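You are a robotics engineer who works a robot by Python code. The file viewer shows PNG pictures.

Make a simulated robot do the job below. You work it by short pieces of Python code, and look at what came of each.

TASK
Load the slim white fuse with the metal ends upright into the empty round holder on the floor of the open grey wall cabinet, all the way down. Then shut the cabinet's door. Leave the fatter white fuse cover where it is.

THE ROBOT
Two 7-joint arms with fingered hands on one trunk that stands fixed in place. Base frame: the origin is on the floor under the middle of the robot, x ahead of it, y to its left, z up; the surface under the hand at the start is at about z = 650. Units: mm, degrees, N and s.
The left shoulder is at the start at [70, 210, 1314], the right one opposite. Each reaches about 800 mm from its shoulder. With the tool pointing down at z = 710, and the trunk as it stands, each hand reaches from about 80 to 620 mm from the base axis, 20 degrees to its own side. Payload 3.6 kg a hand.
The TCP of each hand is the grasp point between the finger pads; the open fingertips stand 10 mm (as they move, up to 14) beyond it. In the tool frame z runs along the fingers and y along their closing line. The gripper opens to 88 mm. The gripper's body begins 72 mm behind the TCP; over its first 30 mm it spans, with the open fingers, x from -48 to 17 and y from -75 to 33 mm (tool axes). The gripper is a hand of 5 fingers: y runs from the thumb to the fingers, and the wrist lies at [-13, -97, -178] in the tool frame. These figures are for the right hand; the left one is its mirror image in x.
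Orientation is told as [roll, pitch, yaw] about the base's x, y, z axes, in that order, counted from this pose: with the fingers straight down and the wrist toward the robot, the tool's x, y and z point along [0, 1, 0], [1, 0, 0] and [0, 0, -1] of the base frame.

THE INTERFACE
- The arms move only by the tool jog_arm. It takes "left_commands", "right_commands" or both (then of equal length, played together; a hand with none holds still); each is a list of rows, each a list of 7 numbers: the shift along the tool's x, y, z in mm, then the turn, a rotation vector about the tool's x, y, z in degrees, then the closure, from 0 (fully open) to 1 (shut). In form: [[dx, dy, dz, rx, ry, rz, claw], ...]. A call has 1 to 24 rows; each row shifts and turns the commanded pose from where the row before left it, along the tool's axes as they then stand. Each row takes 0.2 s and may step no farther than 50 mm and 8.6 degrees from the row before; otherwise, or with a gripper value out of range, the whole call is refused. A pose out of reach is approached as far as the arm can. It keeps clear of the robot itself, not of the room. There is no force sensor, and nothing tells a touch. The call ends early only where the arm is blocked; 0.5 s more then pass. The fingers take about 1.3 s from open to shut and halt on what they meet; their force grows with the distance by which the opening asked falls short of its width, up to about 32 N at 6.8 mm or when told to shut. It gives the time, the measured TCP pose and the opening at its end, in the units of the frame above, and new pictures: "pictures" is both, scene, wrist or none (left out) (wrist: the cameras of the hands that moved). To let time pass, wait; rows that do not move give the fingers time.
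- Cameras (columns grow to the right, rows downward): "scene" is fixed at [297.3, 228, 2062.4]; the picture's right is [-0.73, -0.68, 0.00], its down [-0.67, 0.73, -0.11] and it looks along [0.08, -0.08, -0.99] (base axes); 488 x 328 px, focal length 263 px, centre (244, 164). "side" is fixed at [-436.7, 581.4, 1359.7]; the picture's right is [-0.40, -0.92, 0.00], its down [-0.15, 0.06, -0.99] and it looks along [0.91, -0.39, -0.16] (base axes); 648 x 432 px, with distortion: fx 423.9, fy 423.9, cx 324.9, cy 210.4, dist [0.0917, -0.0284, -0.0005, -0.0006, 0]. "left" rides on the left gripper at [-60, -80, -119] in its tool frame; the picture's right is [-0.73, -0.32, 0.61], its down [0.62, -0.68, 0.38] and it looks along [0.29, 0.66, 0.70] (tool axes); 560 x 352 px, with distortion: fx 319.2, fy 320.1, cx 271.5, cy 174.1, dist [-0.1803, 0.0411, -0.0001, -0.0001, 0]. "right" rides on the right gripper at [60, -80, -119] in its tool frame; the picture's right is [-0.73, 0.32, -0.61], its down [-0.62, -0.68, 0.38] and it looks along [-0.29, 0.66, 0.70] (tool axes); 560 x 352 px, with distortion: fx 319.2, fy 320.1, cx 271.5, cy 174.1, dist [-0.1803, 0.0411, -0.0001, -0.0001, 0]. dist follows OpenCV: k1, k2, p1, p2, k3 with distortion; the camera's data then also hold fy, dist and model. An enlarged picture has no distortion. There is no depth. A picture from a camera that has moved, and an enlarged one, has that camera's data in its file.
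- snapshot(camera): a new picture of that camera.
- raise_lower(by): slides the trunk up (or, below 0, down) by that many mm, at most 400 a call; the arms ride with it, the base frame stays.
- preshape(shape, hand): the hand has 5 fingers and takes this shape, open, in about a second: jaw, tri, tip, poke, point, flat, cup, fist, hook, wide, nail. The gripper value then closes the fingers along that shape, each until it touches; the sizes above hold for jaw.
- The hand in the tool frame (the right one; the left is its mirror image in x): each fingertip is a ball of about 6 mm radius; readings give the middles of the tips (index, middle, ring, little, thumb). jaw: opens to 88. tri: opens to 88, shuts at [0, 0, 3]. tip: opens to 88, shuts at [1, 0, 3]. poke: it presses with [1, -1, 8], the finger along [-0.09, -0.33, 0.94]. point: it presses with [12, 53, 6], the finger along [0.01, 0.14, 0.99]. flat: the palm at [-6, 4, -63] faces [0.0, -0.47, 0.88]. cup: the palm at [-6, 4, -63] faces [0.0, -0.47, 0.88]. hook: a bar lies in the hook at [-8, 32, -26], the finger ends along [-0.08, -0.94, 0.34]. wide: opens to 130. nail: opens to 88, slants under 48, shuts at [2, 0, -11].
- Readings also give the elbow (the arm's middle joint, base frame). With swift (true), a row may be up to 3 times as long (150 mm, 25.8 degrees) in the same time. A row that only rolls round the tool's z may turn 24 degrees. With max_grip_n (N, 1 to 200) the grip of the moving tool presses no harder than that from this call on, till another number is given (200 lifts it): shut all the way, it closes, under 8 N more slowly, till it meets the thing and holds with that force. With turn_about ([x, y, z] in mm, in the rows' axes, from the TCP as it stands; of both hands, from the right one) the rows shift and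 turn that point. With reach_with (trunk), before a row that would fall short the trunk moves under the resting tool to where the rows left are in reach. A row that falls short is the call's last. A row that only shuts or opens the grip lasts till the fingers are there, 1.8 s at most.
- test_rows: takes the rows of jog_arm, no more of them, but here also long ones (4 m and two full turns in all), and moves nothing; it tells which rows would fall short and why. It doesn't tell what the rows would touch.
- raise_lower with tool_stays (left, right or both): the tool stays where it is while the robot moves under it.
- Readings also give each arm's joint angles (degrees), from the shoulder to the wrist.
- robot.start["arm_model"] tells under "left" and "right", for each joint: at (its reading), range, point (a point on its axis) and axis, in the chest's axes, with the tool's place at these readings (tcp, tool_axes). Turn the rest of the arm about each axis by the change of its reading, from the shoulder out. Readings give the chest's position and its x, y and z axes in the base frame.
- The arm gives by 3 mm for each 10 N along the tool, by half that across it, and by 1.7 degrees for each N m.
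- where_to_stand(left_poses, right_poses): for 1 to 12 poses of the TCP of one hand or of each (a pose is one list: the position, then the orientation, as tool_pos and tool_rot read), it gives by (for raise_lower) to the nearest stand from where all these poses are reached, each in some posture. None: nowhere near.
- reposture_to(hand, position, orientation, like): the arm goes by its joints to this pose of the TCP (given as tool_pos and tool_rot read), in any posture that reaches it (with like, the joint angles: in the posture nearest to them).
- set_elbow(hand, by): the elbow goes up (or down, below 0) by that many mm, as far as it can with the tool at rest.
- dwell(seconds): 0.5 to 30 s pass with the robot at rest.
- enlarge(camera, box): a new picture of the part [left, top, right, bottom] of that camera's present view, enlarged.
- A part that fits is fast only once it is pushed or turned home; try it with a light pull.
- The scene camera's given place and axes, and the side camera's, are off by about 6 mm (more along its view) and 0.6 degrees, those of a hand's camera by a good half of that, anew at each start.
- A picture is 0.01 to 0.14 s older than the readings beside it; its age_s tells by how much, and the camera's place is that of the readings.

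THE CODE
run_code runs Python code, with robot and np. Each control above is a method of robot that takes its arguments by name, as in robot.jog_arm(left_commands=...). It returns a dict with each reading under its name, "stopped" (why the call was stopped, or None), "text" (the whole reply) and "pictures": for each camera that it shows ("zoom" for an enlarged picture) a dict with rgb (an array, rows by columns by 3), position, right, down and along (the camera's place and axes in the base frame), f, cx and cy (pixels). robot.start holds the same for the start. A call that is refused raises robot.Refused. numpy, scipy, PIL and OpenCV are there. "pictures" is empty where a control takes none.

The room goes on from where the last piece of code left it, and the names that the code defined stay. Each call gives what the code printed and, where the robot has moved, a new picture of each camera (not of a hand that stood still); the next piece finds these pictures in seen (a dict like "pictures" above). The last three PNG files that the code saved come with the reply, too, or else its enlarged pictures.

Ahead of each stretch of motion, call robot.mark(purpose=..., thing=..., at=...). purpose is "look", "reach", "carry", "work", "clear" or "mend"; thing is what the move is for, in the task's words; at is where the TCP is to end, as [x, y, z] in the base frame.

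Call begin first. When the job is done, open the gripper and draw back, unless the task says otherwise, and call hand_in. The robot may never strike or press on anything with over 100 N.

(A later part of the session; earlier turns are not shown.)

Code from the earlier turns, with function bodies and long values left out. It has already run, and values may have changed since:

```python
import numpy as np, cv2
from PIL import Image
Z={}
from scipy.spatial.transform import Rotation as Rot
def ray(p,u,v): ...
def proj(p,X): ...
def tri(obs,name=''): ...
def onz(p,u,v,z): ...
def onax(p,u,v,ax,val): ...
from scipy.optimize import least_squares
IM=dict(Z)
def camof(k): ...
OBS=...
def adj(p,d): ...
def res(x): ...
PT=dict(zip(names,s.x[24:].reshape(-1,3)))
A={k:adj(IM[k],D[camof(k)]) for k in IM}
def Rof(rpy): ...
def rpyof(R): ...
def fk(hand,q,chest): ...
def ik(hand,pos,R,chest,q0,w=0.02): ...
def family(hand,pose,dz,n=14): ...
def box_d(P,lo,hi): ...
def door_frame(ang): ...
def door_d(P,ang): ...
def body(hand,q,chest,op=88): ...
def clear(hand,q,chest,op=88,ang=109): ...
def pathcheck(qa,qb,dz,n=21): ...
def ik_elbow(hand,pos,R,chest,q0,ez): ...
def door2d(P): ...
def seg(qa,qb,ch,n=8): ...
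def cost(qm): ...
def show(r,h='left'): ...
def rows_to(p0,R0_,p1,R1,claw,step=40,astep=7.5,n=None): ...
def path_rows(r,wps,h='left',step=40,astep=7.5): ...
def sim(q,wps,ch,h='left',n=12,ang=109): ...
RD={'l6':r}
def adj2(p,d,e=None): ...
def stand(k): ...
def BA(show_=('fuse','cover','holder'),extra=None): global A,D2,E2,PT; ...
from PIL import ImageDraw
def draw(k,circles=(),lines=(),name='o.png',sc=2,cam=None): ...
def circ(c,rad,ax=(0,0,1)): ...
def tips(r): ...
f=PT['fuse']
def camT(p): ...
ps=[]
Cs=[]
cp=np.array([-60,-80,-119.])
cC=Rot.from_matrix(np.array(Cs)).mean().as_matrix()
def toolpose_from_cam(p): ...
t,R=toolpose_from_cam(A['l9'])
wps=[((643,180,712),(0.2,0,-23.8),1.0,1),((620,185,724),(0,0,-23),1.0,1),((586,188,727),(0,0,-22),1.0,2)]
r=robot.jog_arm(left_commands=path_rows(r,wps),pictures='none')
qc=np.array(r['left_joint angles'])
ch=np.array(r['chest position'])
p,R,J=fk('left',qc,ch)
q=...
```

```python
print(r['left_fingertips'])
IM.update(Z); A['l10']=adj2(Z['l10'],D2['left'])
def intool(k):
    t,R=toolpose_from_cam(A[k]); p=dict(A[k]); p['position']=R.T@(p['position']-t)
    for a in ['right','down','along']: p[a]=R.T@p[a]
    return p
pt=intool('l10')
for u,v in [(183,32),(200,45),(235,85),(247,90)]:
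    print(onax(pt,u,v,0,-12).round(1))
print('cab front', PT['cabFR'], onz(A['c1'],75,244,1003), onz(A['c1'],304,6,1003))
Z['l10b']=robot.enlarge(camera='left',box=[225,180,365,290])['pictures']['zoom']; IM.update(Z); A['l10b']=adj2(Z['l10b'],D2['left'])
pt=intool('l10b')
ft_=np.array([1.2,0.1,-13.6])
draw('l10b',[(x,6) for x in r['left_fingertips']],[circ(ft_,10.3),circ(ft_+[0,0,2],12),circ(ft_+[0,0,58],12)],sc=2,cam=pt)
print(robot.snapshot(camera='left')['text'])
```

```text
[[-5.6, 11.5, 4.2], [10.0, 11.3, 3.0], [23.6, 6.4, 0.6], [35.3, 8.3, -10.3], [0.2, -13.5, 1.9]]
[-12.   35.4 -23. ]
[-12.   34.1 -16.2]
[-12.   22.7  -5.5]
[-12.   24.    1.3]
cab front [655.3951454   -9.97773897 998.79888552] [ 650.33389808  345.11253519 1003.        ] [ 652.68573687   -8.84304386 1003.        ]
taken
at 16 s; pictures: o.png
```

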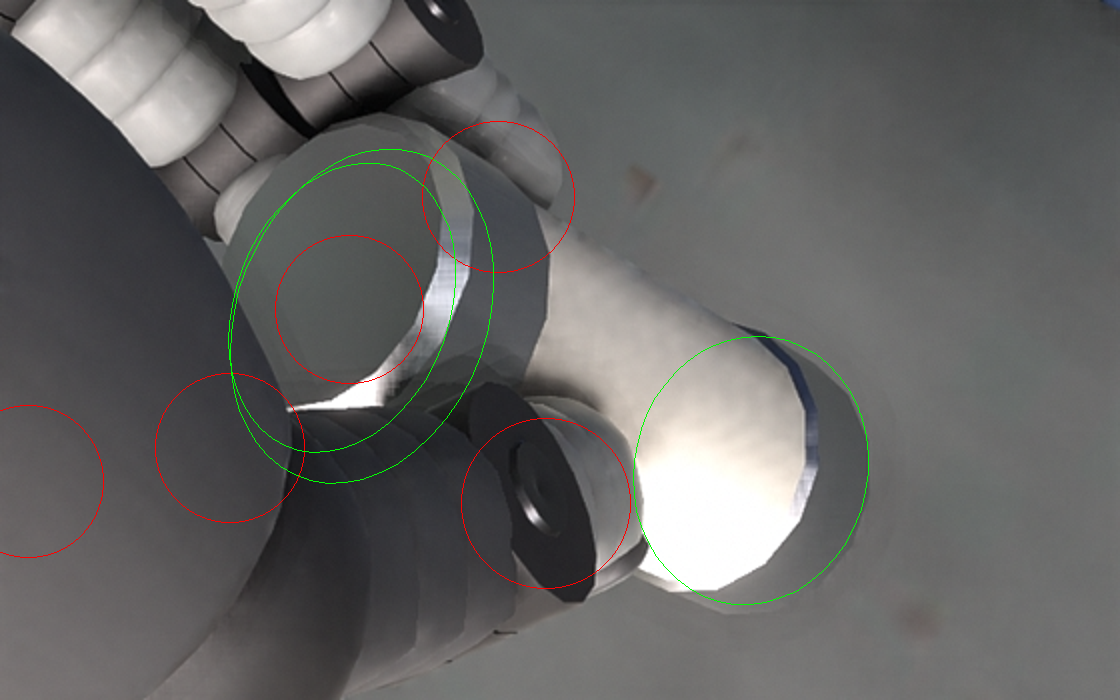

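```python
r=robot.set_elbow(hand='left',by=-80); show(r); print(r['left_fingertips'])
qc=np.array(r['left_joint angles']); ch=np.array(r['chest position'])
P,rr,nm=body('left',qc,ch,op=16); dd=door2d(P)-rr; print(round(dd.min()),nm[dd.argmin()],'front',(P[:,0]+rr).max().round())
ok=dd.min()>35 and r['left_tool_pos'][0]<590
if ok:
    r=robot.raise_lower(by=380); show(r); print(r['left_fingertips'])
```

```text
None t 17.0 [586.5, 189.6, 728.1] [-0.3, 0.0, -22.3] w 11.8 q [36.3, 31.5, -28.8, 96.1, 40.4, -76.0, 7.6] elbow [249.7, 358.5, 811.6] chest [2.6, 0.9, 1013.6]
[[-5.6, 11.5, 4.2], [8.4, 12.2, 3.1], [23.6, 6.4, 0.6], [35.3, 8.3, -10.3], [-0.5, -15.0, 2.1]]
45 elbow front 643.0
None t 22.4 [586.7, 189.5, 1105.3] [-0.3, 0.1, -22.3] w 11.8 q [36.0, 31.4, -28.5, 96.2, 40.2, -76.1, 7.4] elbow [247.5, 359.6, 1190.5] chest [4.4, 0.8, 1394.4]
[[-4.9, 11.5, 2.4], [8.4, 12.2, 3.1], [23.6, 6.4, 0.6], [35.3, 8.3, -10.3], [-0.4, -15.1, 2.9]]
at 22 s; pictures: scene, right, left, side
```

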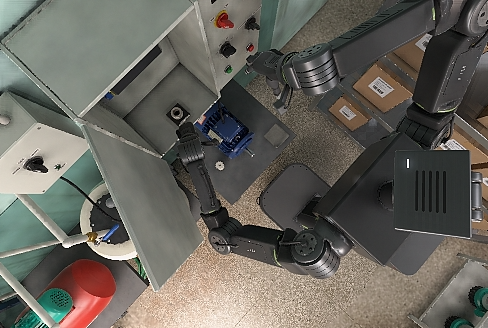

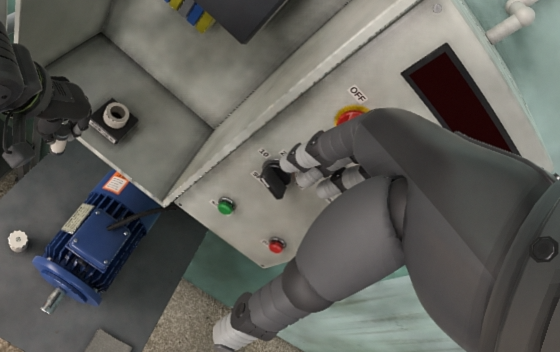

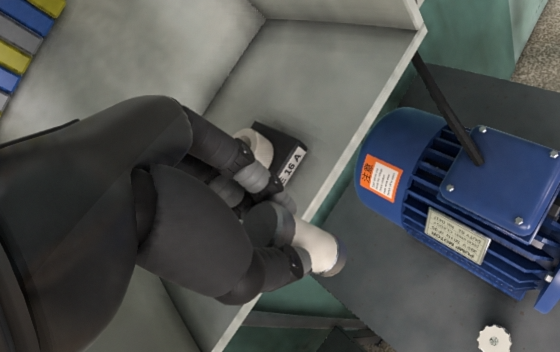

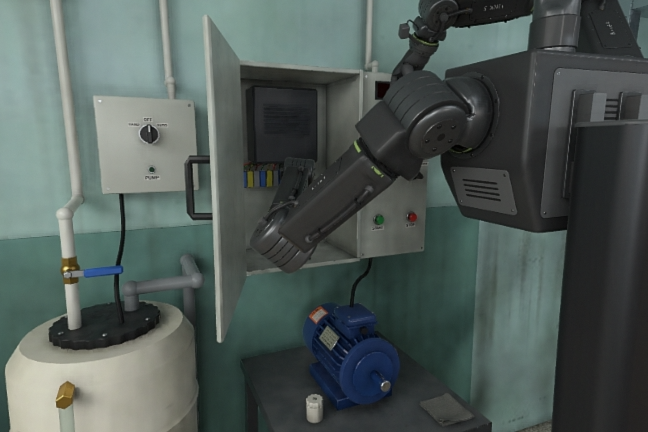

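```python
Z['l11']=robot.enlarge(camera='left',box=[225,180,365,290])['pictures']['zoom']; RD['l11']=r
Z['l12']=robot.enlarge(camera='left',box=[215,110,335,200])['pictures']['zoom']
Z['r11']=robot.enlarge(camera='right',box=[30,85,150,165])['pictures']['zoom']
```

```text
at 22 s; pictures: 065_zoom.png, 066_zoom.png, 067_zoom.png
```

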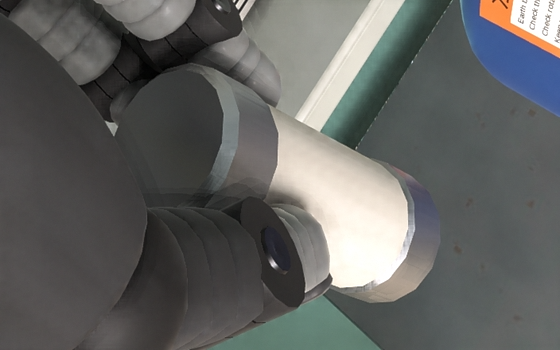

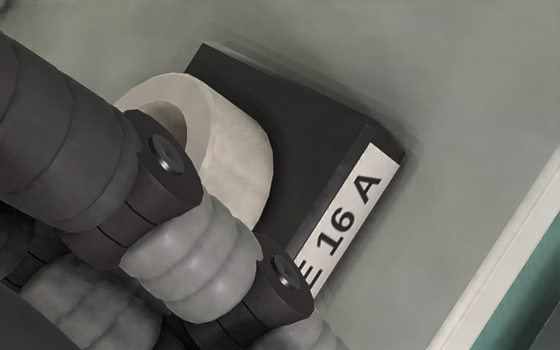

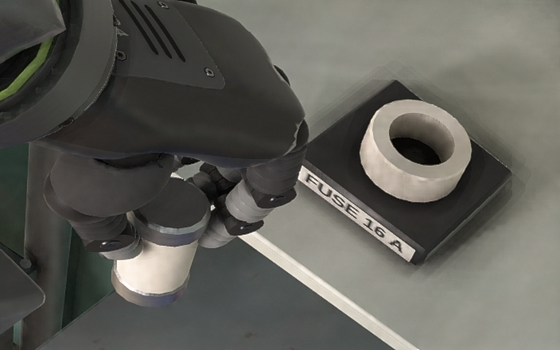

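```python
IM.update(Z)
def crop(k,box,sc,name,gamma=0.7):
    a=IM[k]['rgb']; im=Image.fromarray((255*(a/255.)**gamma).astype(np.uint8)).crop(box); im=im.resize((im.width*sc,im.height*sc),Image.BICUBIC); d=ImageDraw.Draw(im)
    for u in range((box[0]//20+1)*20,box[2],20): d.line([((u-box[0]+.5)*sc,0),((u-box[0]+.5)*sc,8)],fill=(255,255,0)); d.text(((u-box[0])*sc-6,10),str(u),fill=(255,255,0))
    for v in range((box[1]//20+1)*20,box[3],20): d.line([(0,(v-box[1]+.5)*sc),(8,(v-box[1]+.5)*sc)],fill=(255,255,0)); d.text((10,(v-box[1])*sc-4),str(v),fill=(255,255,0))
    im.save(name)
crop('l8',(160,110,370,270),5,'a.png'); crop('l11',(100,40,460,320),3,'b.png'); crop('r11',(90,160,240,320),6,'c.png')
```

```text
at 22 s; pictures: a.png, b.png, c.png
```

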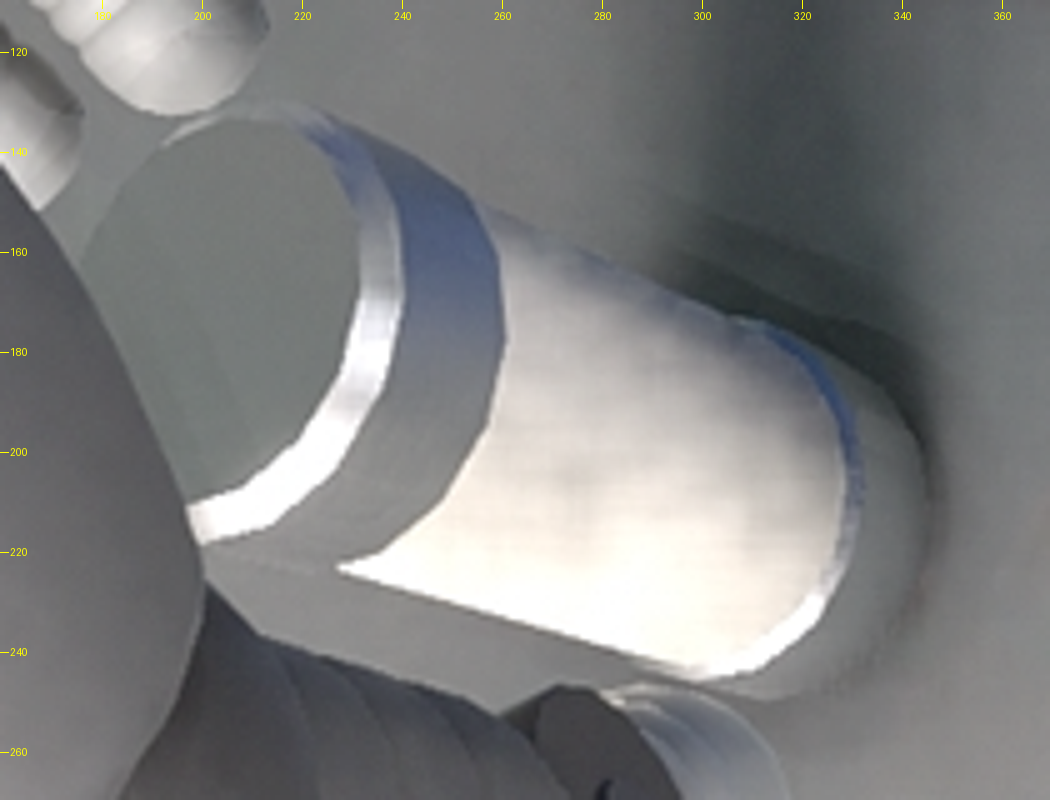

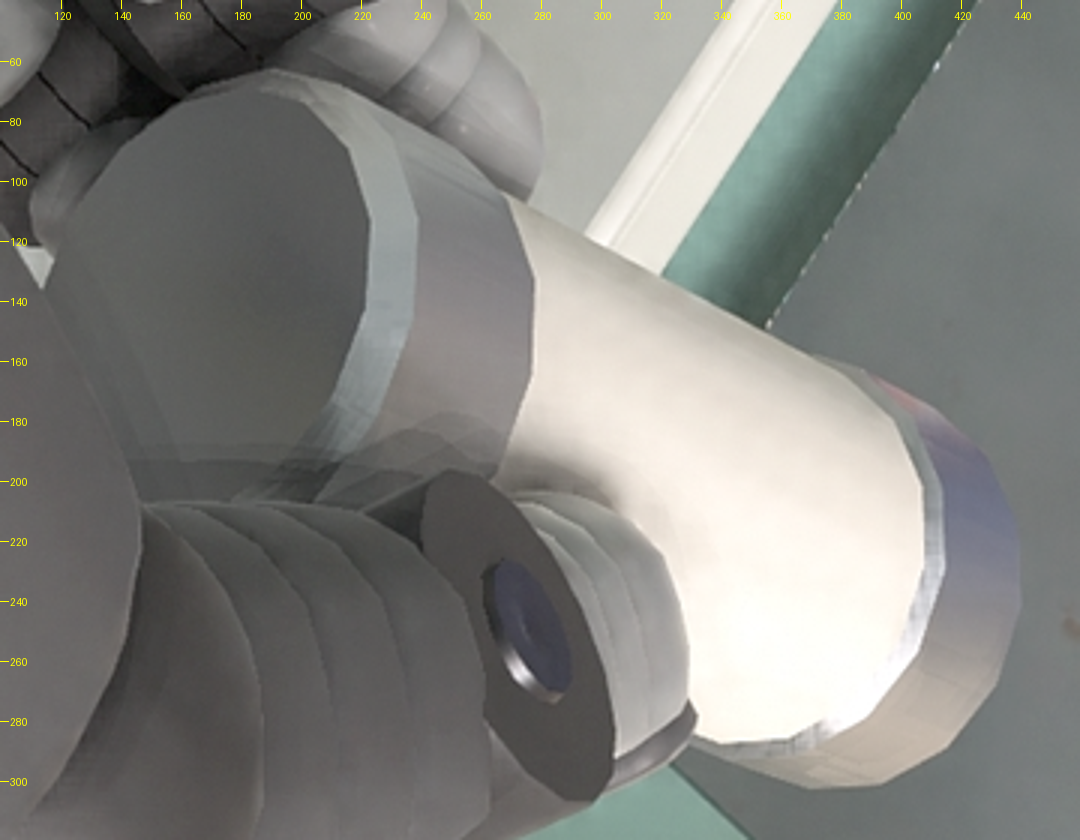

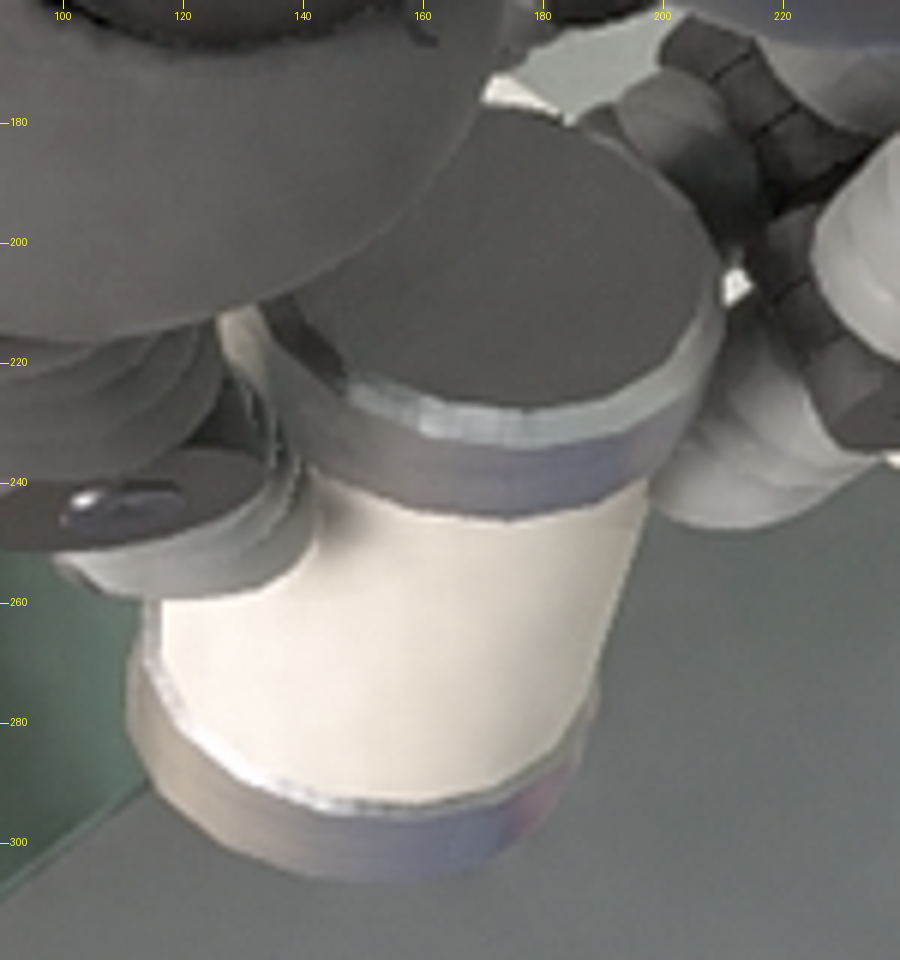

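```python
def cv(pts,o,sc): return np.array(pts,float)/sc+np.array(o)-.5
E8=[cv(p,(160,110),5) for p in [[(357,240),(357,300),(335,380),(300,440),(245,485),(190,505),(215,123),(280,120),(330,170),(135,180),(95,240)],[(403,245),(403,305),(380,400),(335,470),(275,522),(205,545),(335,120)],[(500,270),(506,340),(490,430),(445,497),(380,553),(465,195)],[(800,360),(835,420),(843,490),(835,560),(805,605),(755,648),(700,665)],[(880,380),(922,450),(928,520),(800,695)]]]
E11=[cv(p,(100,40),3) for p in [[(305,100),(350,152),(370,220),(365,310),(338,385),(200,95),(125,145),(75,215)],[(398,150),(417,220),(412,315),(380,410),(345,85)],[(505,195),(534,280),(532,370),(500,468)],[(890,415),(922,485),(922,570),(902,640),(865,700),(795,738),(720,742)],[(990,455),(1018,530),(1020,600),(997,685),(948,748),(885,785),(815,787)]]]
ER=[cv(p,(90,160),6) for p in [[(350,375),(430,398),(530,408),(600,397),(660,365),(697,300),(690,215),(630,155),(550,115)],[(345,403),(425,435),(530,447),(620,435),(690,390),(722,320)],[(400,510),(510,520),(600,503),(645,478),(320,470)],[(165,660),(200,720),(260,772),(330,797),(410,803),(490,788),(550,750)],[(127,715),(160,790),(230,850),(320,875),(400,880),(490,865),(550,825)]]]
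OBS['holder']+=[('r11',421,139)]
OBS['baseFR']+=[('r11',424,252),('l12',369,120)]
BA(show_=('fuse','holder','baseFR'))
def circres(p,pts,c,ax,rad):
    out=[]
    for u,v in pts:
        o,d=ray(p,u,v); X=o+d*((c-o)@ax)/(d@ax); out.append(np.linalg.norm(X-c)-rad)
    return out
def rings(g): r0,R_,c,Lc,rb,L=g; return [(0,r0),(c,R_),(Lc,R_),(L-Lc-.5,rb),(L-c,R_)]
def axof(a,b): v=np.array([a,b,-1.]); return v/np.linalg.norm(v)
def fres(x):
    g=x[:6]; out=[]
    for (s_,rad),pts in zip(rings(g),E8): out+=circres(A['l8'],pts,x[6:9]+[0,0,-s_],np.array([0,0,1.]),rad)
    out+=list((x[6:9]-PT['fuse'])*0.3)
    ax=axof(*x[12:14])
    for (s_,rad),pts in zip(rings(g),E11): out+=circres(A['l11'],pts,x[9:12]+ax*s_,ax,rad)
    for (s_,rad),pts in zip(rings(g),ER): out+=circres(A['r11'],pts,x[9:12]+x[14:17]+ax*s_,ax,rad)
    out+=list(x[14:17]*0.1)
    return np.array(out)
t,R=toolpose_from_cam(A['l11'])
s=least_squares(fres,np.r_[10.3,12,1.5,11,11.5,58,PT['fuse'],t+[2,0,14],0,0,0,0,0]); x=s.x; G=x[:6]
print('dims',G.round(2),'stand',x[6:9].round(1),'rms',np.sqrt((s.fun**2).mean()).round(3),'right off',x[14:17].round(1))
ax=axof(*x[12:14]); print('axis',ax.round(3),np.degrees(np.arccos(-ax[2])).round(1))
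FT=R.T@(x[9:12]-t); FA=R.T@ax; print('in tool top',FT.round(1),'axis',FA.round(3),'bottom',(FT+FA*G[5]).round(1), t.round(1),rpyof(R).round(2))
draw('l11',[],[circ(x[9:12]+ax*s_,rad,ax) for s_,rad in rings(G)],name='a.png')
h=PT['holder']
draw('r11',[],[circ(x[9:12]+x[14:17]+ax*s_,rad,ax) for s_,rad in rings(G)]+[circ(h,13.7),circ(h,22),circ(h-[0,0,22],22),circ(h-[0,0,22],13.7)],name='b.png')
draw('l12',[],[circ(h,13.7),circ(h,22),circ(h-[0,0,22],22)],name='c.png')
```

```text
{'side': [0.3, 0.01, -1.75, -0.23, 0.06, -0.2], 'scene': [0.66, -6.04, -0.69, 0.14, -0.1, -0.18], 'left': [-0.37, 0.19, 7.59, -0.1, -0.11, 0.61], 'right': [-1.09, -1.19, 0.03, 0.08, 0.03, -0.08]}
{('left', np.float64(244.7), np.float64(283.9), np.float64(1234.4)): [-0.06, 0.57, -0.0, 0.13, 0.03, 0.07], ('left', np.float64(246.4), np.float64(286.4), np.float64(1533.4)): [-0.18, -0.14, -0.04, -0.01, 0.01, -0.07], ('left', np.float64(334.7), np.float64(207.1), np.float64(903.4)): [0.27, -0.3, 0.23, -0.04, -0.05, -0.02], ('left', np.float64(488.8), np.float64(165.3), np.float64(1225.1)): [-0.24, 0.23, -0.28, 0.02, 0.04, 0.01], ('left', np.float64(540.8), np.float64(164.9), np.float64(872.0)): [0.16, -0.33, 0.07, -0.02, -0.01, -0.01], ('right', np.float64(368.7), np.float64(54.9), np.float64(1188.3)): [-0.16, 0.13, -0.03, 0.02, -0.0, -0.01], ('right', np.float64(368.8), np.float64(54.1), np.float64(1487.0)): [0.18, 0.05, -0.05, -0.02, 0.0, 0.04], ('right', np.float64(369.7), np.float64(54.0), np.float64(1566.9)): [0.02, -0.06, 0.07, -0.01, -0.01, -0.01]}
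fuse [645.9 178.9 709.1] [('s1', [0.6, -0.1]), ('l1', [-0.2, 0.7]), ('r1', [-0.5, 0.1]), ('c1', [-0.1, 0.7]), ('l5', [-1.0, 0.6]), ('r5', [0.6, -0.0]), ('l6', [0.2, -0.3]), ('l7', [0.0, -0.3])]
holder [ 721.6  169.  1049.4] [('s2', [1.6, 0.5]), ('l2', [0.2, 0.1]), ('r2', [-0.0, -0.3]), ('c1', [-0.2, 0.5]), ('r11', [0.1, -0.8])]
baseFR [ 686.9  134.9 1027.2] [('s2', [0.6, -0.8]), ('l2', [-1.5, 0.4]), ('r2', [0.1, 0.5]), ('c1', [-1.6, -1.2]), ('r11', [-0.1, 0.8]), ('l12', [0.1, 0.2])]
dims [10.33 12.01  1.38 10.47 11.04 61.1 ] stand [645.4 179.2 709.6] rms 0.167 right off [ 2.7 -0.5 -0.7]
axis [-0.024  0.009 -1.   ] 1.5
in tool top [ -0.1   0.5 -15.3] axis [ 0.002 -0.024  1.   ] bottom [ 0.  -0.9 45.8] [ 585.   190.3 1105.5] [ -0.19   0.1  -22.38]
at 22 s; pictures: a.png, b.png, c.png
```

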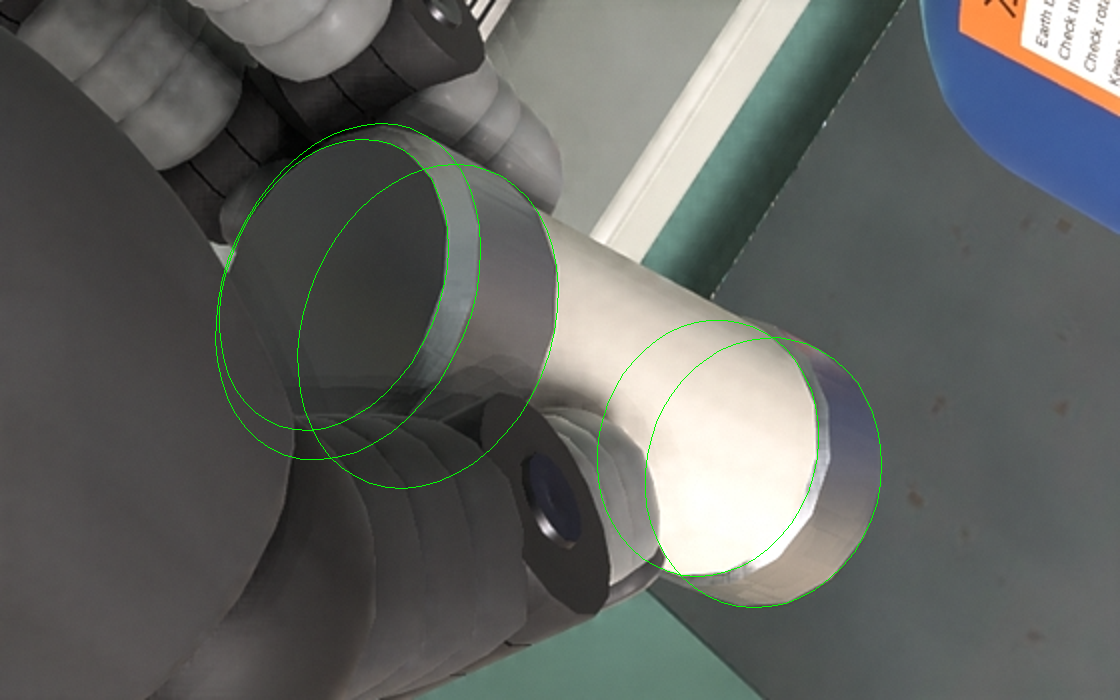

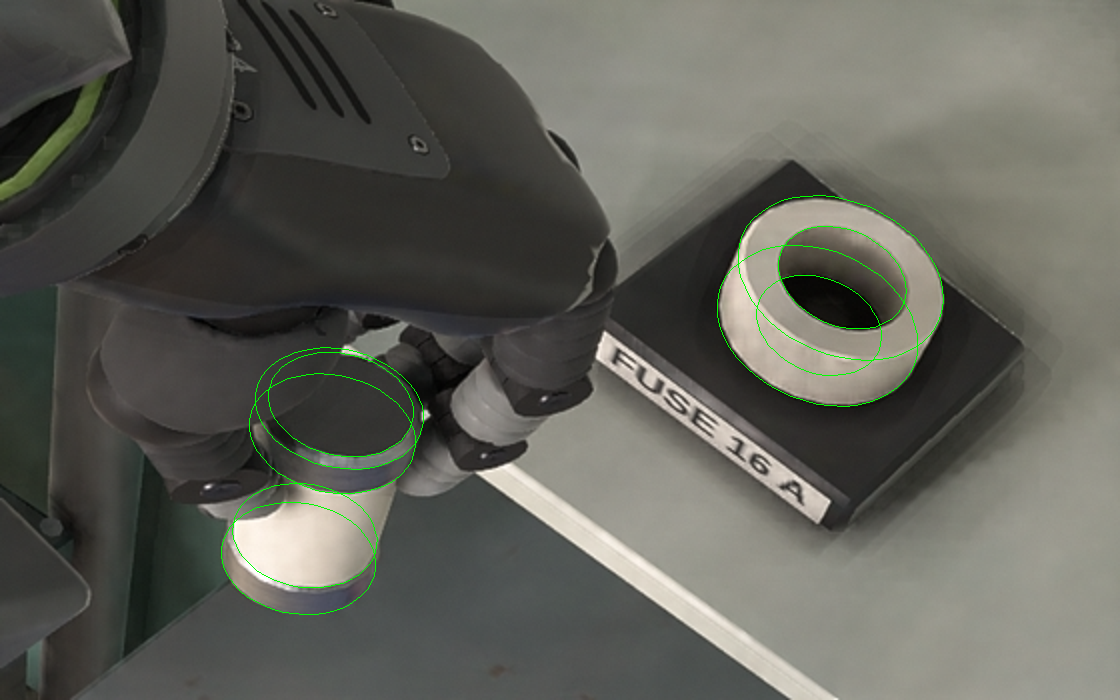

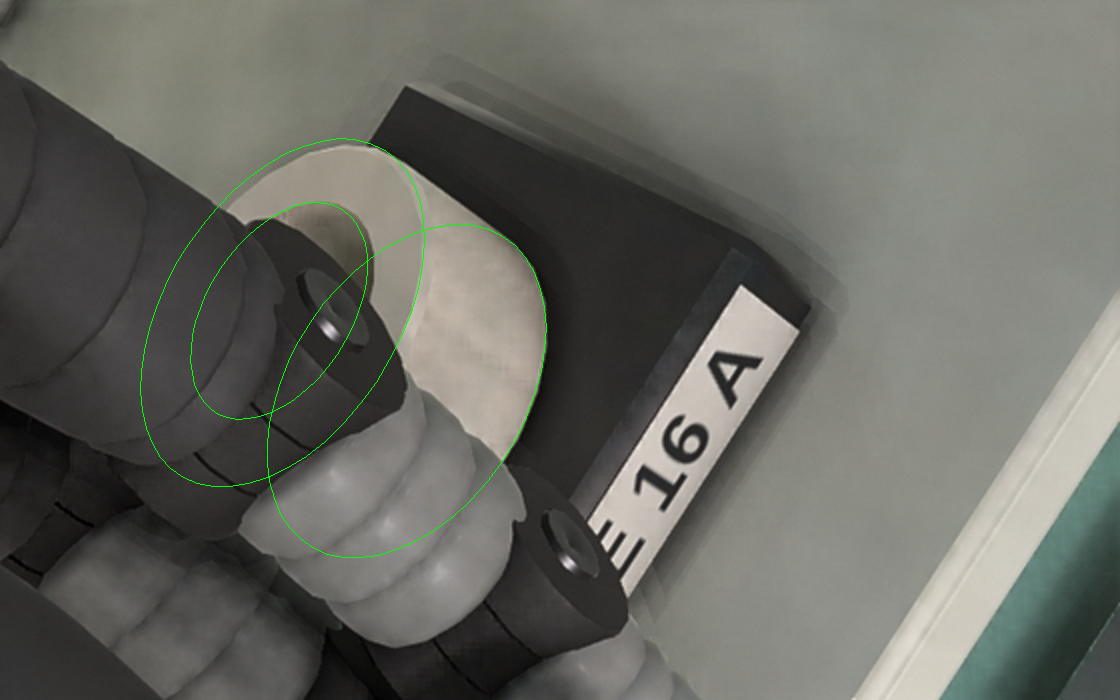

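```python
t,R=toolpose_from_cam(A['l11'])
axw=R@FA; rv=np.cross(axw,[0,0,-1.]); R1=Rot.from_rotvec(rv).as_matrix()@R
FB=FT+FA*G[5]
tgt=h+[0,0,10]-R1@FB; print(tgt,rpyof(R1))
mid=t+(tgt-t)*0.55+[0,0,7]
Rm=Rot.from_rotvec(rv*0.6).as_matrix()@R
pre=t+(tgt-t)*0.92+[0,0,4]
rows=rows_to(t,R,mid,Rm,1.0,n=2)+rows_to(mid,Rm,pre,R1,1.0,n=2)+rows_to(pre,R1,tgt,R1,1.0,n=1)+[[0,0,0,0,0,0,1.0]]*2
print(robot.test_rows(left_commands=rows)['text'])
qc=np.array(r['left_joint angles']); ch=np.array(r['chest position'])
S_=sim(qc,[(tgt,rpyof(R1),1)],ch,n=4)
for o in S_: print(o)
if min(o[4][0] for o in S_)>15:
    r=robot.jog_arm(left_commands=rows,pictures='none'); show(r); print(r['left_fingertips'])
    Z['l13']=robot.enlarge(camera='left',box=[245,185,405,315])['pictures']['zoom']; RD['l13']=r
    Z['r13']=robot.enlarge(camera='right',box=[70,70,160,145])['pictures']['zoom']
```

```text
[ 721.42310028  169.14859784 1105.26075734] [ -0.1248224   -1.38388074 -22.38034114]
every row is in reach
left fingertips at the last pose, as now bent (base frame): [[732.0, 159.0, 1104.0], [737.0, 173.0, 1104.0], [737.0, 188.0, 1107.0], [743.0, 199.0, 1117.0], [709.0, 175.0, 1103.0]]
([41.0, 28.0, -30.0, 87.0, 40.0, -74.0, 4.0], [275.0, 339.0, 1202.0], np.float64(0.0), 'door', (55, 'elbow'))
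([46.0, 24.0, -31.0, 76.0, 40.0, -70.0, 0.0], [297.0, 319.0, 1215.0], np.float64(0.0), 'door', (66, 'elbow'))
([52.0, 19.0, -32.0, 63.0, 40.0, -66.0, -5.0], [320.0, 296.0, 1233.0], np.float64(0.0), 'cabL', (57, 'wrist'))
([59.0, 14.0, -32.0, 47.0, 41.0, -61.0, -11.0], [345.0, 267.0, 1262.0], np.float64(0.0), 'cabL', (51, 'wrist'))
None t 24.2 [721.8, 168.0, 1105.9] [0.0, -1.7, -22.2] w 11.0 q [60.0, 15.9, -37.5, 48.8, 44.9, -59.4, -8.0] elbow [341.2, 276.8, 1263.4] chest [4.0, 0.4, 1394.6]
[[-3.3, 12.3, 2.7], [10.0, 11.8, 3.1], [23.6, 6.4, 0.6], [35.3, 8.3, -10.3], [0.0, -14.8, 2.6]]
at 24 s; pictures: scene, left, side, 070_zoom.png, 071_zoom.png
```

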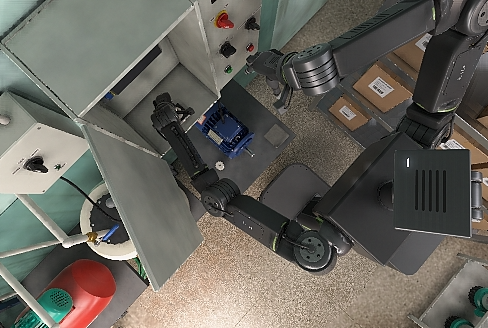

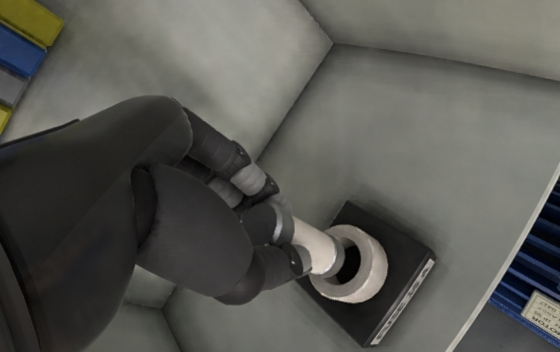

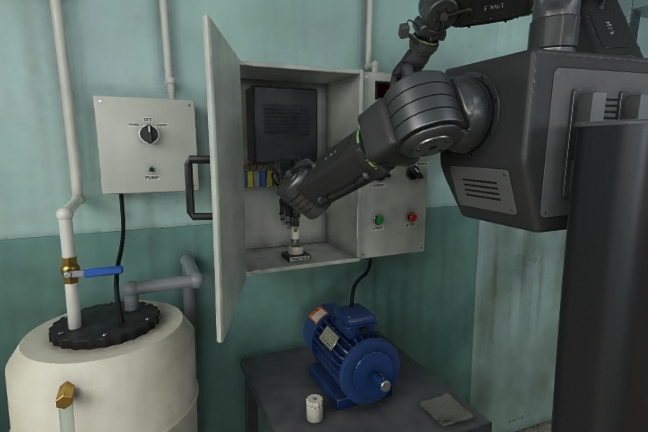

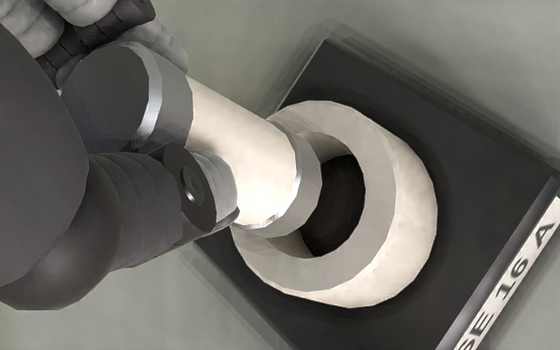

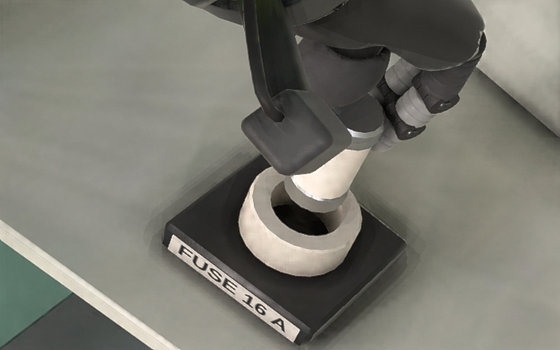

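```python
Z['s13']=robot.enlarge(camera='side',box=[262,222,330,268])['pictures']['zoom']
IM.update(Z)
for k in ['l13','r13','s13']: A[k]=adj2(Z[k],D2[camof(k)],E2.get(stand(k)))
t,R=toolpose_from_cam(A['l13']); top=t+R@FT; ax=R@FA; print(top+ax*G[5],ax,h)
HL=[circ(h,13.7),circ(h,22),circ(h-[0,0,22],22)]
FL=[circ(top+ax*s_,rad,ax) for s_,rad in rings(G)]
draw('l13',[],FL+HL,name='a.png'); draw('r13',[],FL+HL,name='b.png'); draw('s13',[],FL+HL,name='c.png')
```

```text
[ 721.15507151  169.2110533  1061.64544339] [ 0.0045297  -0.00128484 -0.99998892] [ 721.56404266  169.02747472 1049.44815696]
at 24 s; pictures: a.png, b.png, c.png
```

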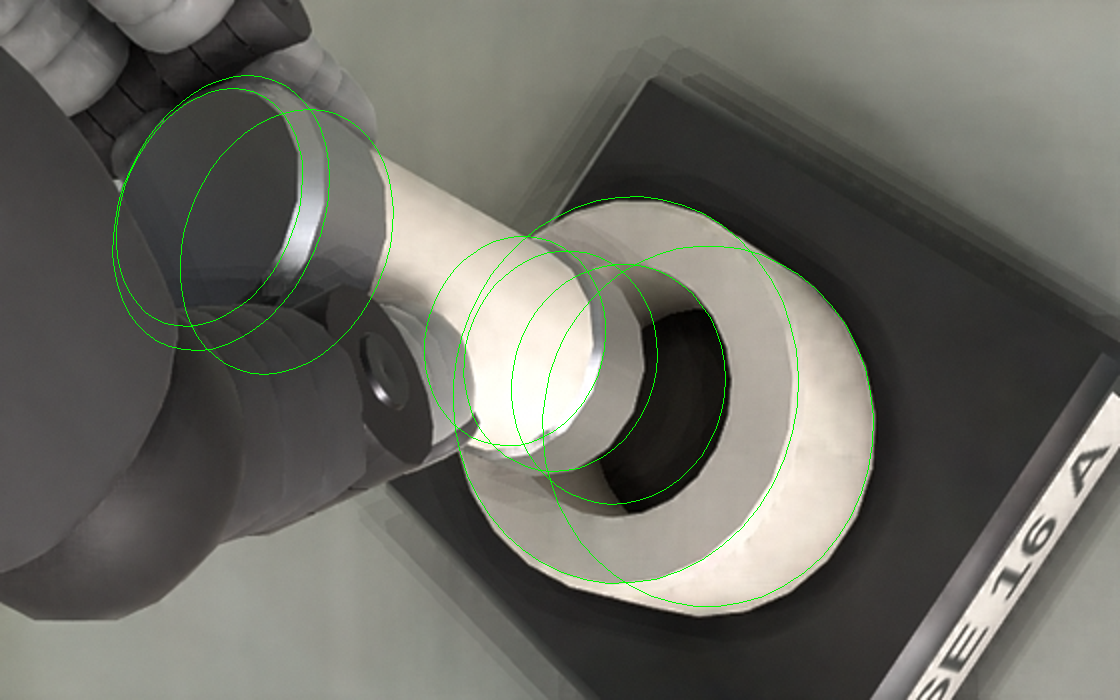

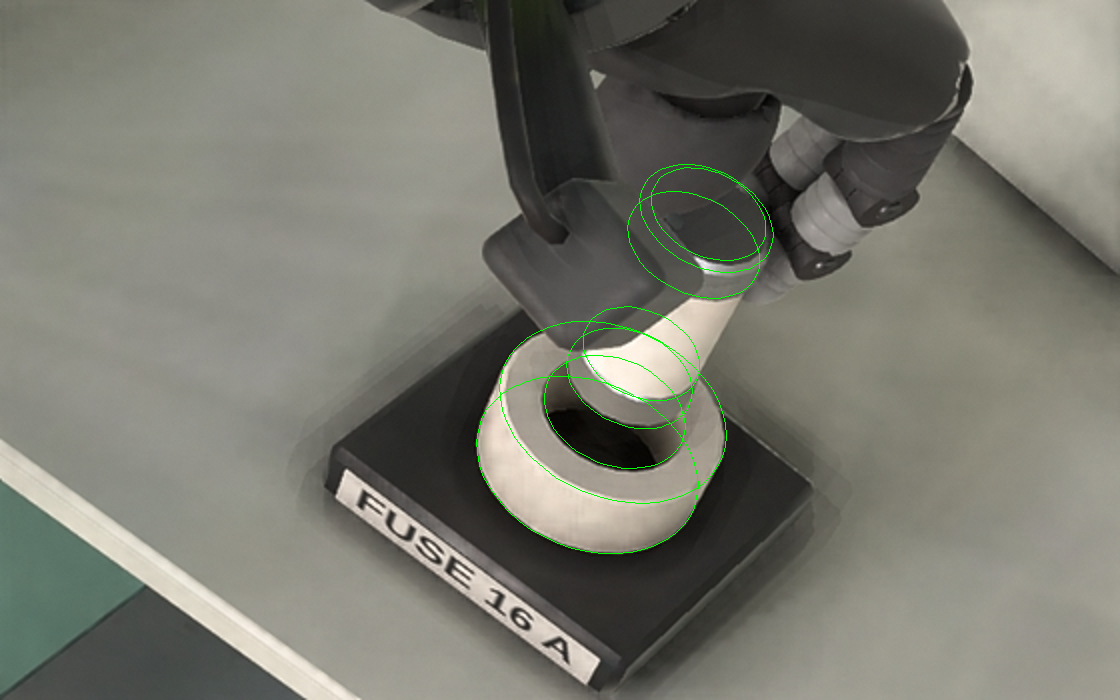

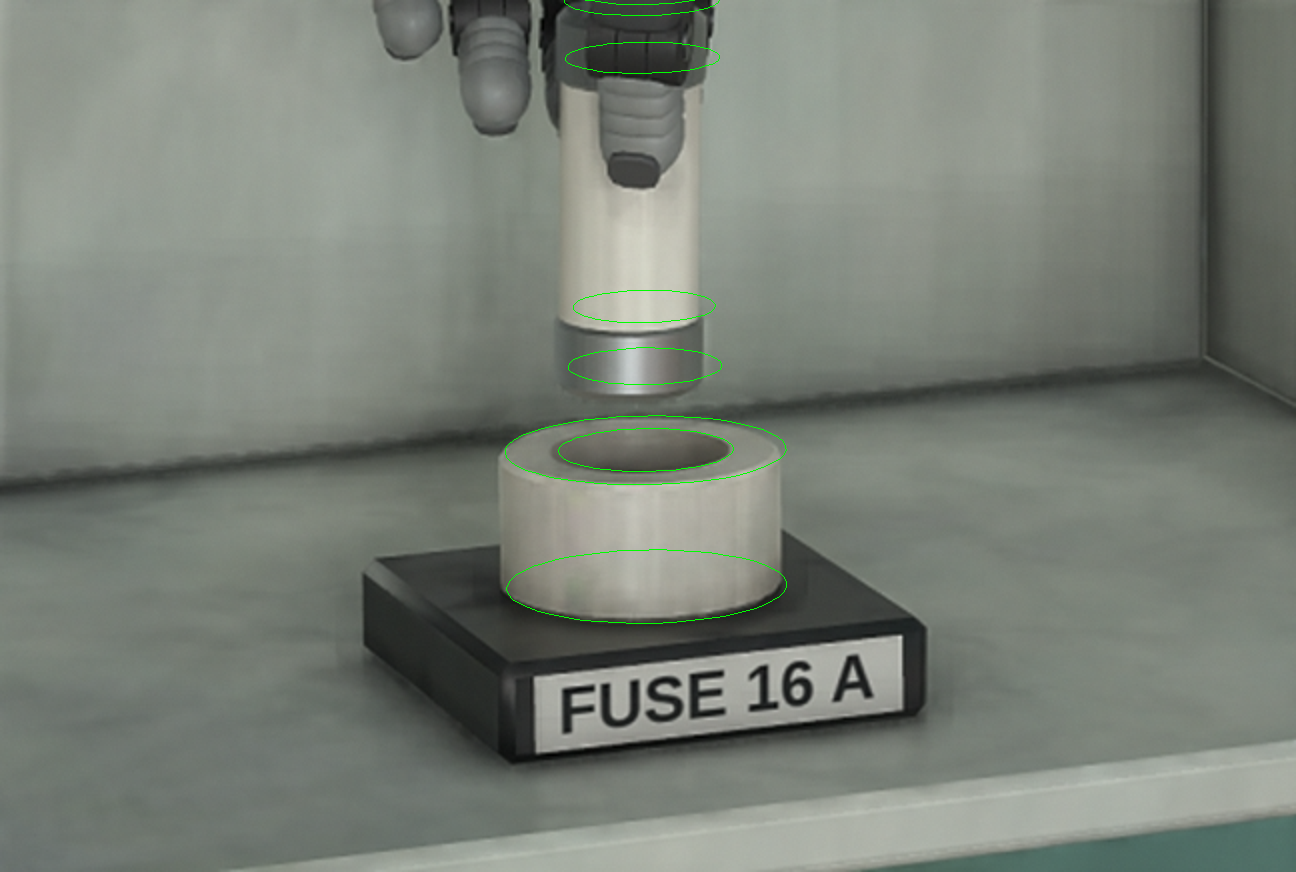

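```python
c2=lambda L:[cv(p,(0,0),2) if len(p) else [] for p in L]
FLp=c2([[(297,150),(300,195),(285,248),(262,97),(200,100),(150,135)],[(322,160),(324,205),(310,255)],[(383,180),(386,235),(372,293)],[(572,272),(590,310),(592,360),(575,402),(545,432),(505,452)],[(625,285),(641,325),(642,375),(625,420),(592,455),(555,472)]])
HLp=c2([[(700,300),(725,345),(731,385),(718,440),(690,485),(650,510),(610,515),(570,500),(660,268)],[(600,203),(660,203),(720,228),(770,285),(792,370),(780,450),(740,525),(680,570),(600,580),(520,550),(470,475)],[(830,305),(865,375),(872,440),(855,510),(810,575),(740,612),(690,615)]])
FRp=c2([[],[(720,275),(750,270)],[(705,298),(730,296),(755,280)],[(590,368),(615,390),(650,399),(680,392)],[(570,378),(590,405),(620,420),(650,425),(680,412)]])
HRp=c2([[(544,400),(560,437),(600,463),(640,469),(675,455),(555,372)],[(502,395),(525,450),(580,490),(650,501),(705,480),(725,435)],[(478,445),(500,505),(560,545),(620,552),(675,530)]])
ez=np.array([0,0,1.])
def jres(x):
    hh=x[:3]; ri,ro,rb,H=x[3:7]; bot=x[7:10]; ax=axof(*x[10:12]); oR=x[12:15]; oS=x[15:18]; sc=x[18]; out=[]
    tp=bot-ax*G[5]*sc
    for k,off,Fp,Hp in [('l13',0,FLp,HLp),('r13',oR,FRp,HRp)]:
        for (s_,rad),pts in zip(rings(G*sc),Fp): out+=circres(A[k],pts,tp+ax*s_+off,ax,rad)
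        for (s_,rad),pts in zip([(0,ri),(0,ro),(H,rb)],Hp): out+=circres(A[k],pts,hh-ez*s_+off,ez,rad)
    p=A['s13']; k=1/6.36*2
    out+=list((proj(p,hh+oS)*2+1-[640.5,450])*k)
    out+=[(proj(p,bot-ax*5+oS)[0]*2+1-630.5)*k,(proj(p,tp+ax*10+oS)[0]*2+1-632)*k,(proj(p,bot+oS+np.array([-.93,.35,0])*10.3)[1]*2+1-398)*k*.7]
    out+=list(oR*.1)+list(oS*.1)+list((hh-h)*.1)+[(sc-1)*10]
    return np.array(out)
s=least_squares(jres,np.r_[h,13.7,21.5,22,22,h+[0,0,11],0,0,np.zeros(6),1],loss='soft_l1',f_scale=.3); x=s.x
print('rms',np.sqrt((s.fun**2).mean()).round(2),'hole',x[:3].round(1),x[3:7].round(1),'fuse bottom - hole',(x[7:10]-x[:3]).round(2),'axis',axof(*x[10:12]).round(3),x[12:].round(2))
dW=x[:3]-x[7:10]; print('in tool',(R.T@dW).round(2), 'down in tool',(R.T@[0,0,-1.]).round(3))
```

```text
rms 0.27 hole [ 720.1  169.  1052.1] [14.  21.5 21.8 21.9] fuse bottom - hole [ 1.46  1.19 10.65] axis [ 0.017  0.01  -1.   ] [ 0.37 -0.34 -1.29 -0.    1.4  -2.22  0.99]
in tool [-1.64 -1.21 10.63] down in tool [ 0.002 -0.029  1.   ]
at 24 s; pictures: none, as the robot has not moved
```

```python
robot.mark(purpose='work',thing='slim white fuse into the round holder',at=[720,167,1073])
dn=R.T@[0,0,-1.]; lat=R.T@np.array([-1.25,-1.2,0])
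rows=[list(lat+dn*3)+[0,0,0,1.0]]+[list(dn*d)+[0,0,0,1.0] for d in [3,4,4,5,5,4,3]]+[[0,0,0,0,0,0,1.0]]
rows=[[float(v) for v in row] for row in rows]
r=robot.jog_arm(left_commands=rows,pictures='none'); show(r); print(r['left_fingertips'])
Z['l14']=robot.enlarge(camera='left',box=[245,185,405,315])['pictures']['zoom']; RD['l14']=r
Z['s14']=robot.enlarge(camera='side',box=[262,222,330,268])['pictures']['zoom']
Z['r14']=robot.enlarge(camera='right',box=[70,70,160,145])['pictures']['zoom']
```

```text
None t 27.4 [722.4, 170.1, 1076.3] [0.0, -1.7, -22.2] w 10.4 q [58.7, 14.5, -37.3, 44.4, 45.1, -55.1, -10.6] elbow [337.8, 267.7, 1257.8] chest [4.3, 0.2, 1394.5]
[[-6.3, 10.1, 2.6], [8.7, 11.6, 2.7], [23.6, 6.4, 0.6], [35.3, 8.3, -10.3], [0.8, -15.8, 2.7]]
at 27 s; pictures: scene, left, side, 075_zoom.png, 076_zoom.png, 077_zoom.png
```

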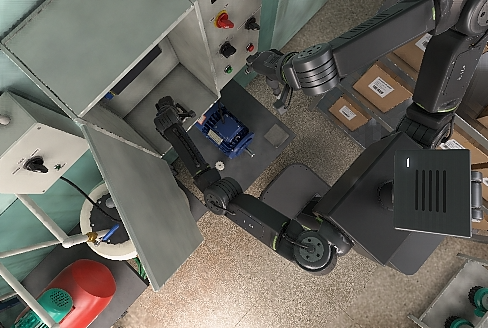

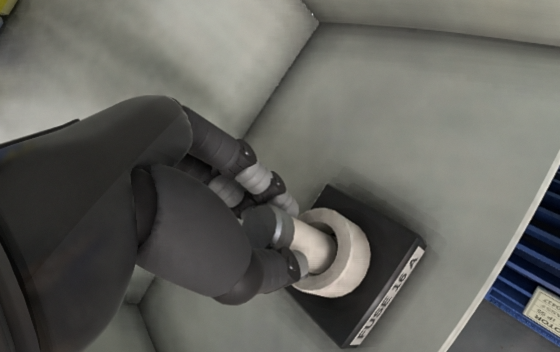

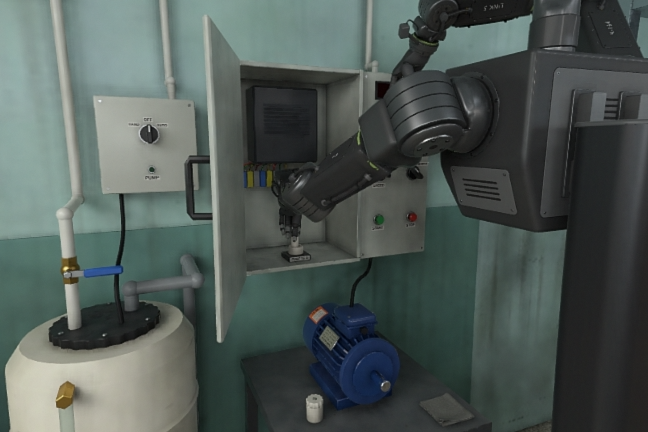

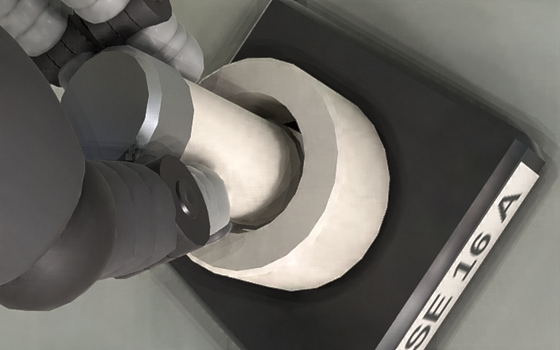

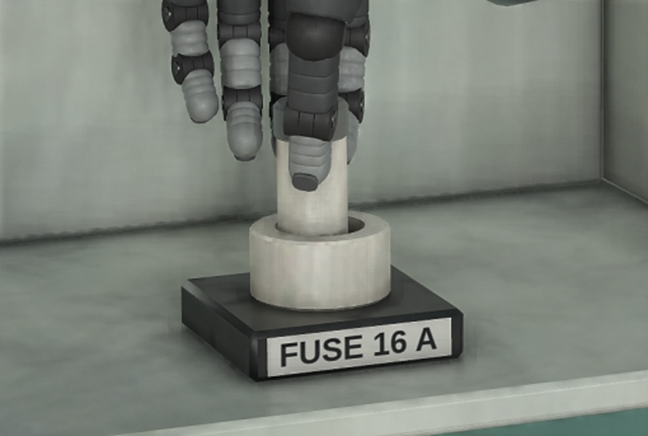

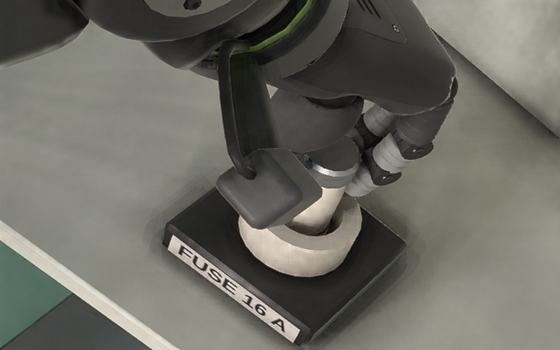

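```python
rows=[list(np.array([-1.6,-0.6,0])+dn*2)+[0,0,0,1.0],list(dn*2)+[0,0,0,1.0],list(dn*1.5)+[0,0,0,1.0],[0,0,0,0,0,0,1.0]]
rows=[[float(v) for v in row] for row in rows]
r=robot.jog_arm(left_commands=rows,pictures='none'); show(r); print(r['left_fingertips'])
Z['l15']=robot.enlarge(camera='left',box=[245,185,405,315])['pictures']['zoom']; RD['l15']=r
Z['s15']=robot.enlarge(camera='side',box=[262,222,330,268])['pictures']['zoom']
Z['r15']=robot.enlarge(camera='right',box=[70,70,160,145])['pictures']['zoom']
im=np.concatenate([Z[k]['rgb'][0:330,220:420] for k in ['s13','s14','s15']],1); Image.fromarray(im).resize((1200,660),Image.BICUBIC).save('a.png')
Image.fromarray(Z['l15']['rgb']).save('b.png'); Image.fromarray(Z['r15']['rgb']).save('c.png')
```

```text
None t 28.6 [720.2, 167.5, 1073.3] [0.0, -1.9, -22.1] w 11.3 q [58.3, 14.3, -37.4, 44.6, 44.7, -54.7, -10.3] elbow [339.1, 269.6, 1256.7] chest [2.9, -0.0, 1393.7]
[[-5.6, 10.6, 3.0], [8.7, 11.6, 2.7], [23.6, 6.4, 0.6], [35.3, 8.3, -10.3], [0.4, -14.9, 2.7]]
at 29 s; pictures: scene, side, a.png, b.png, c.png
```

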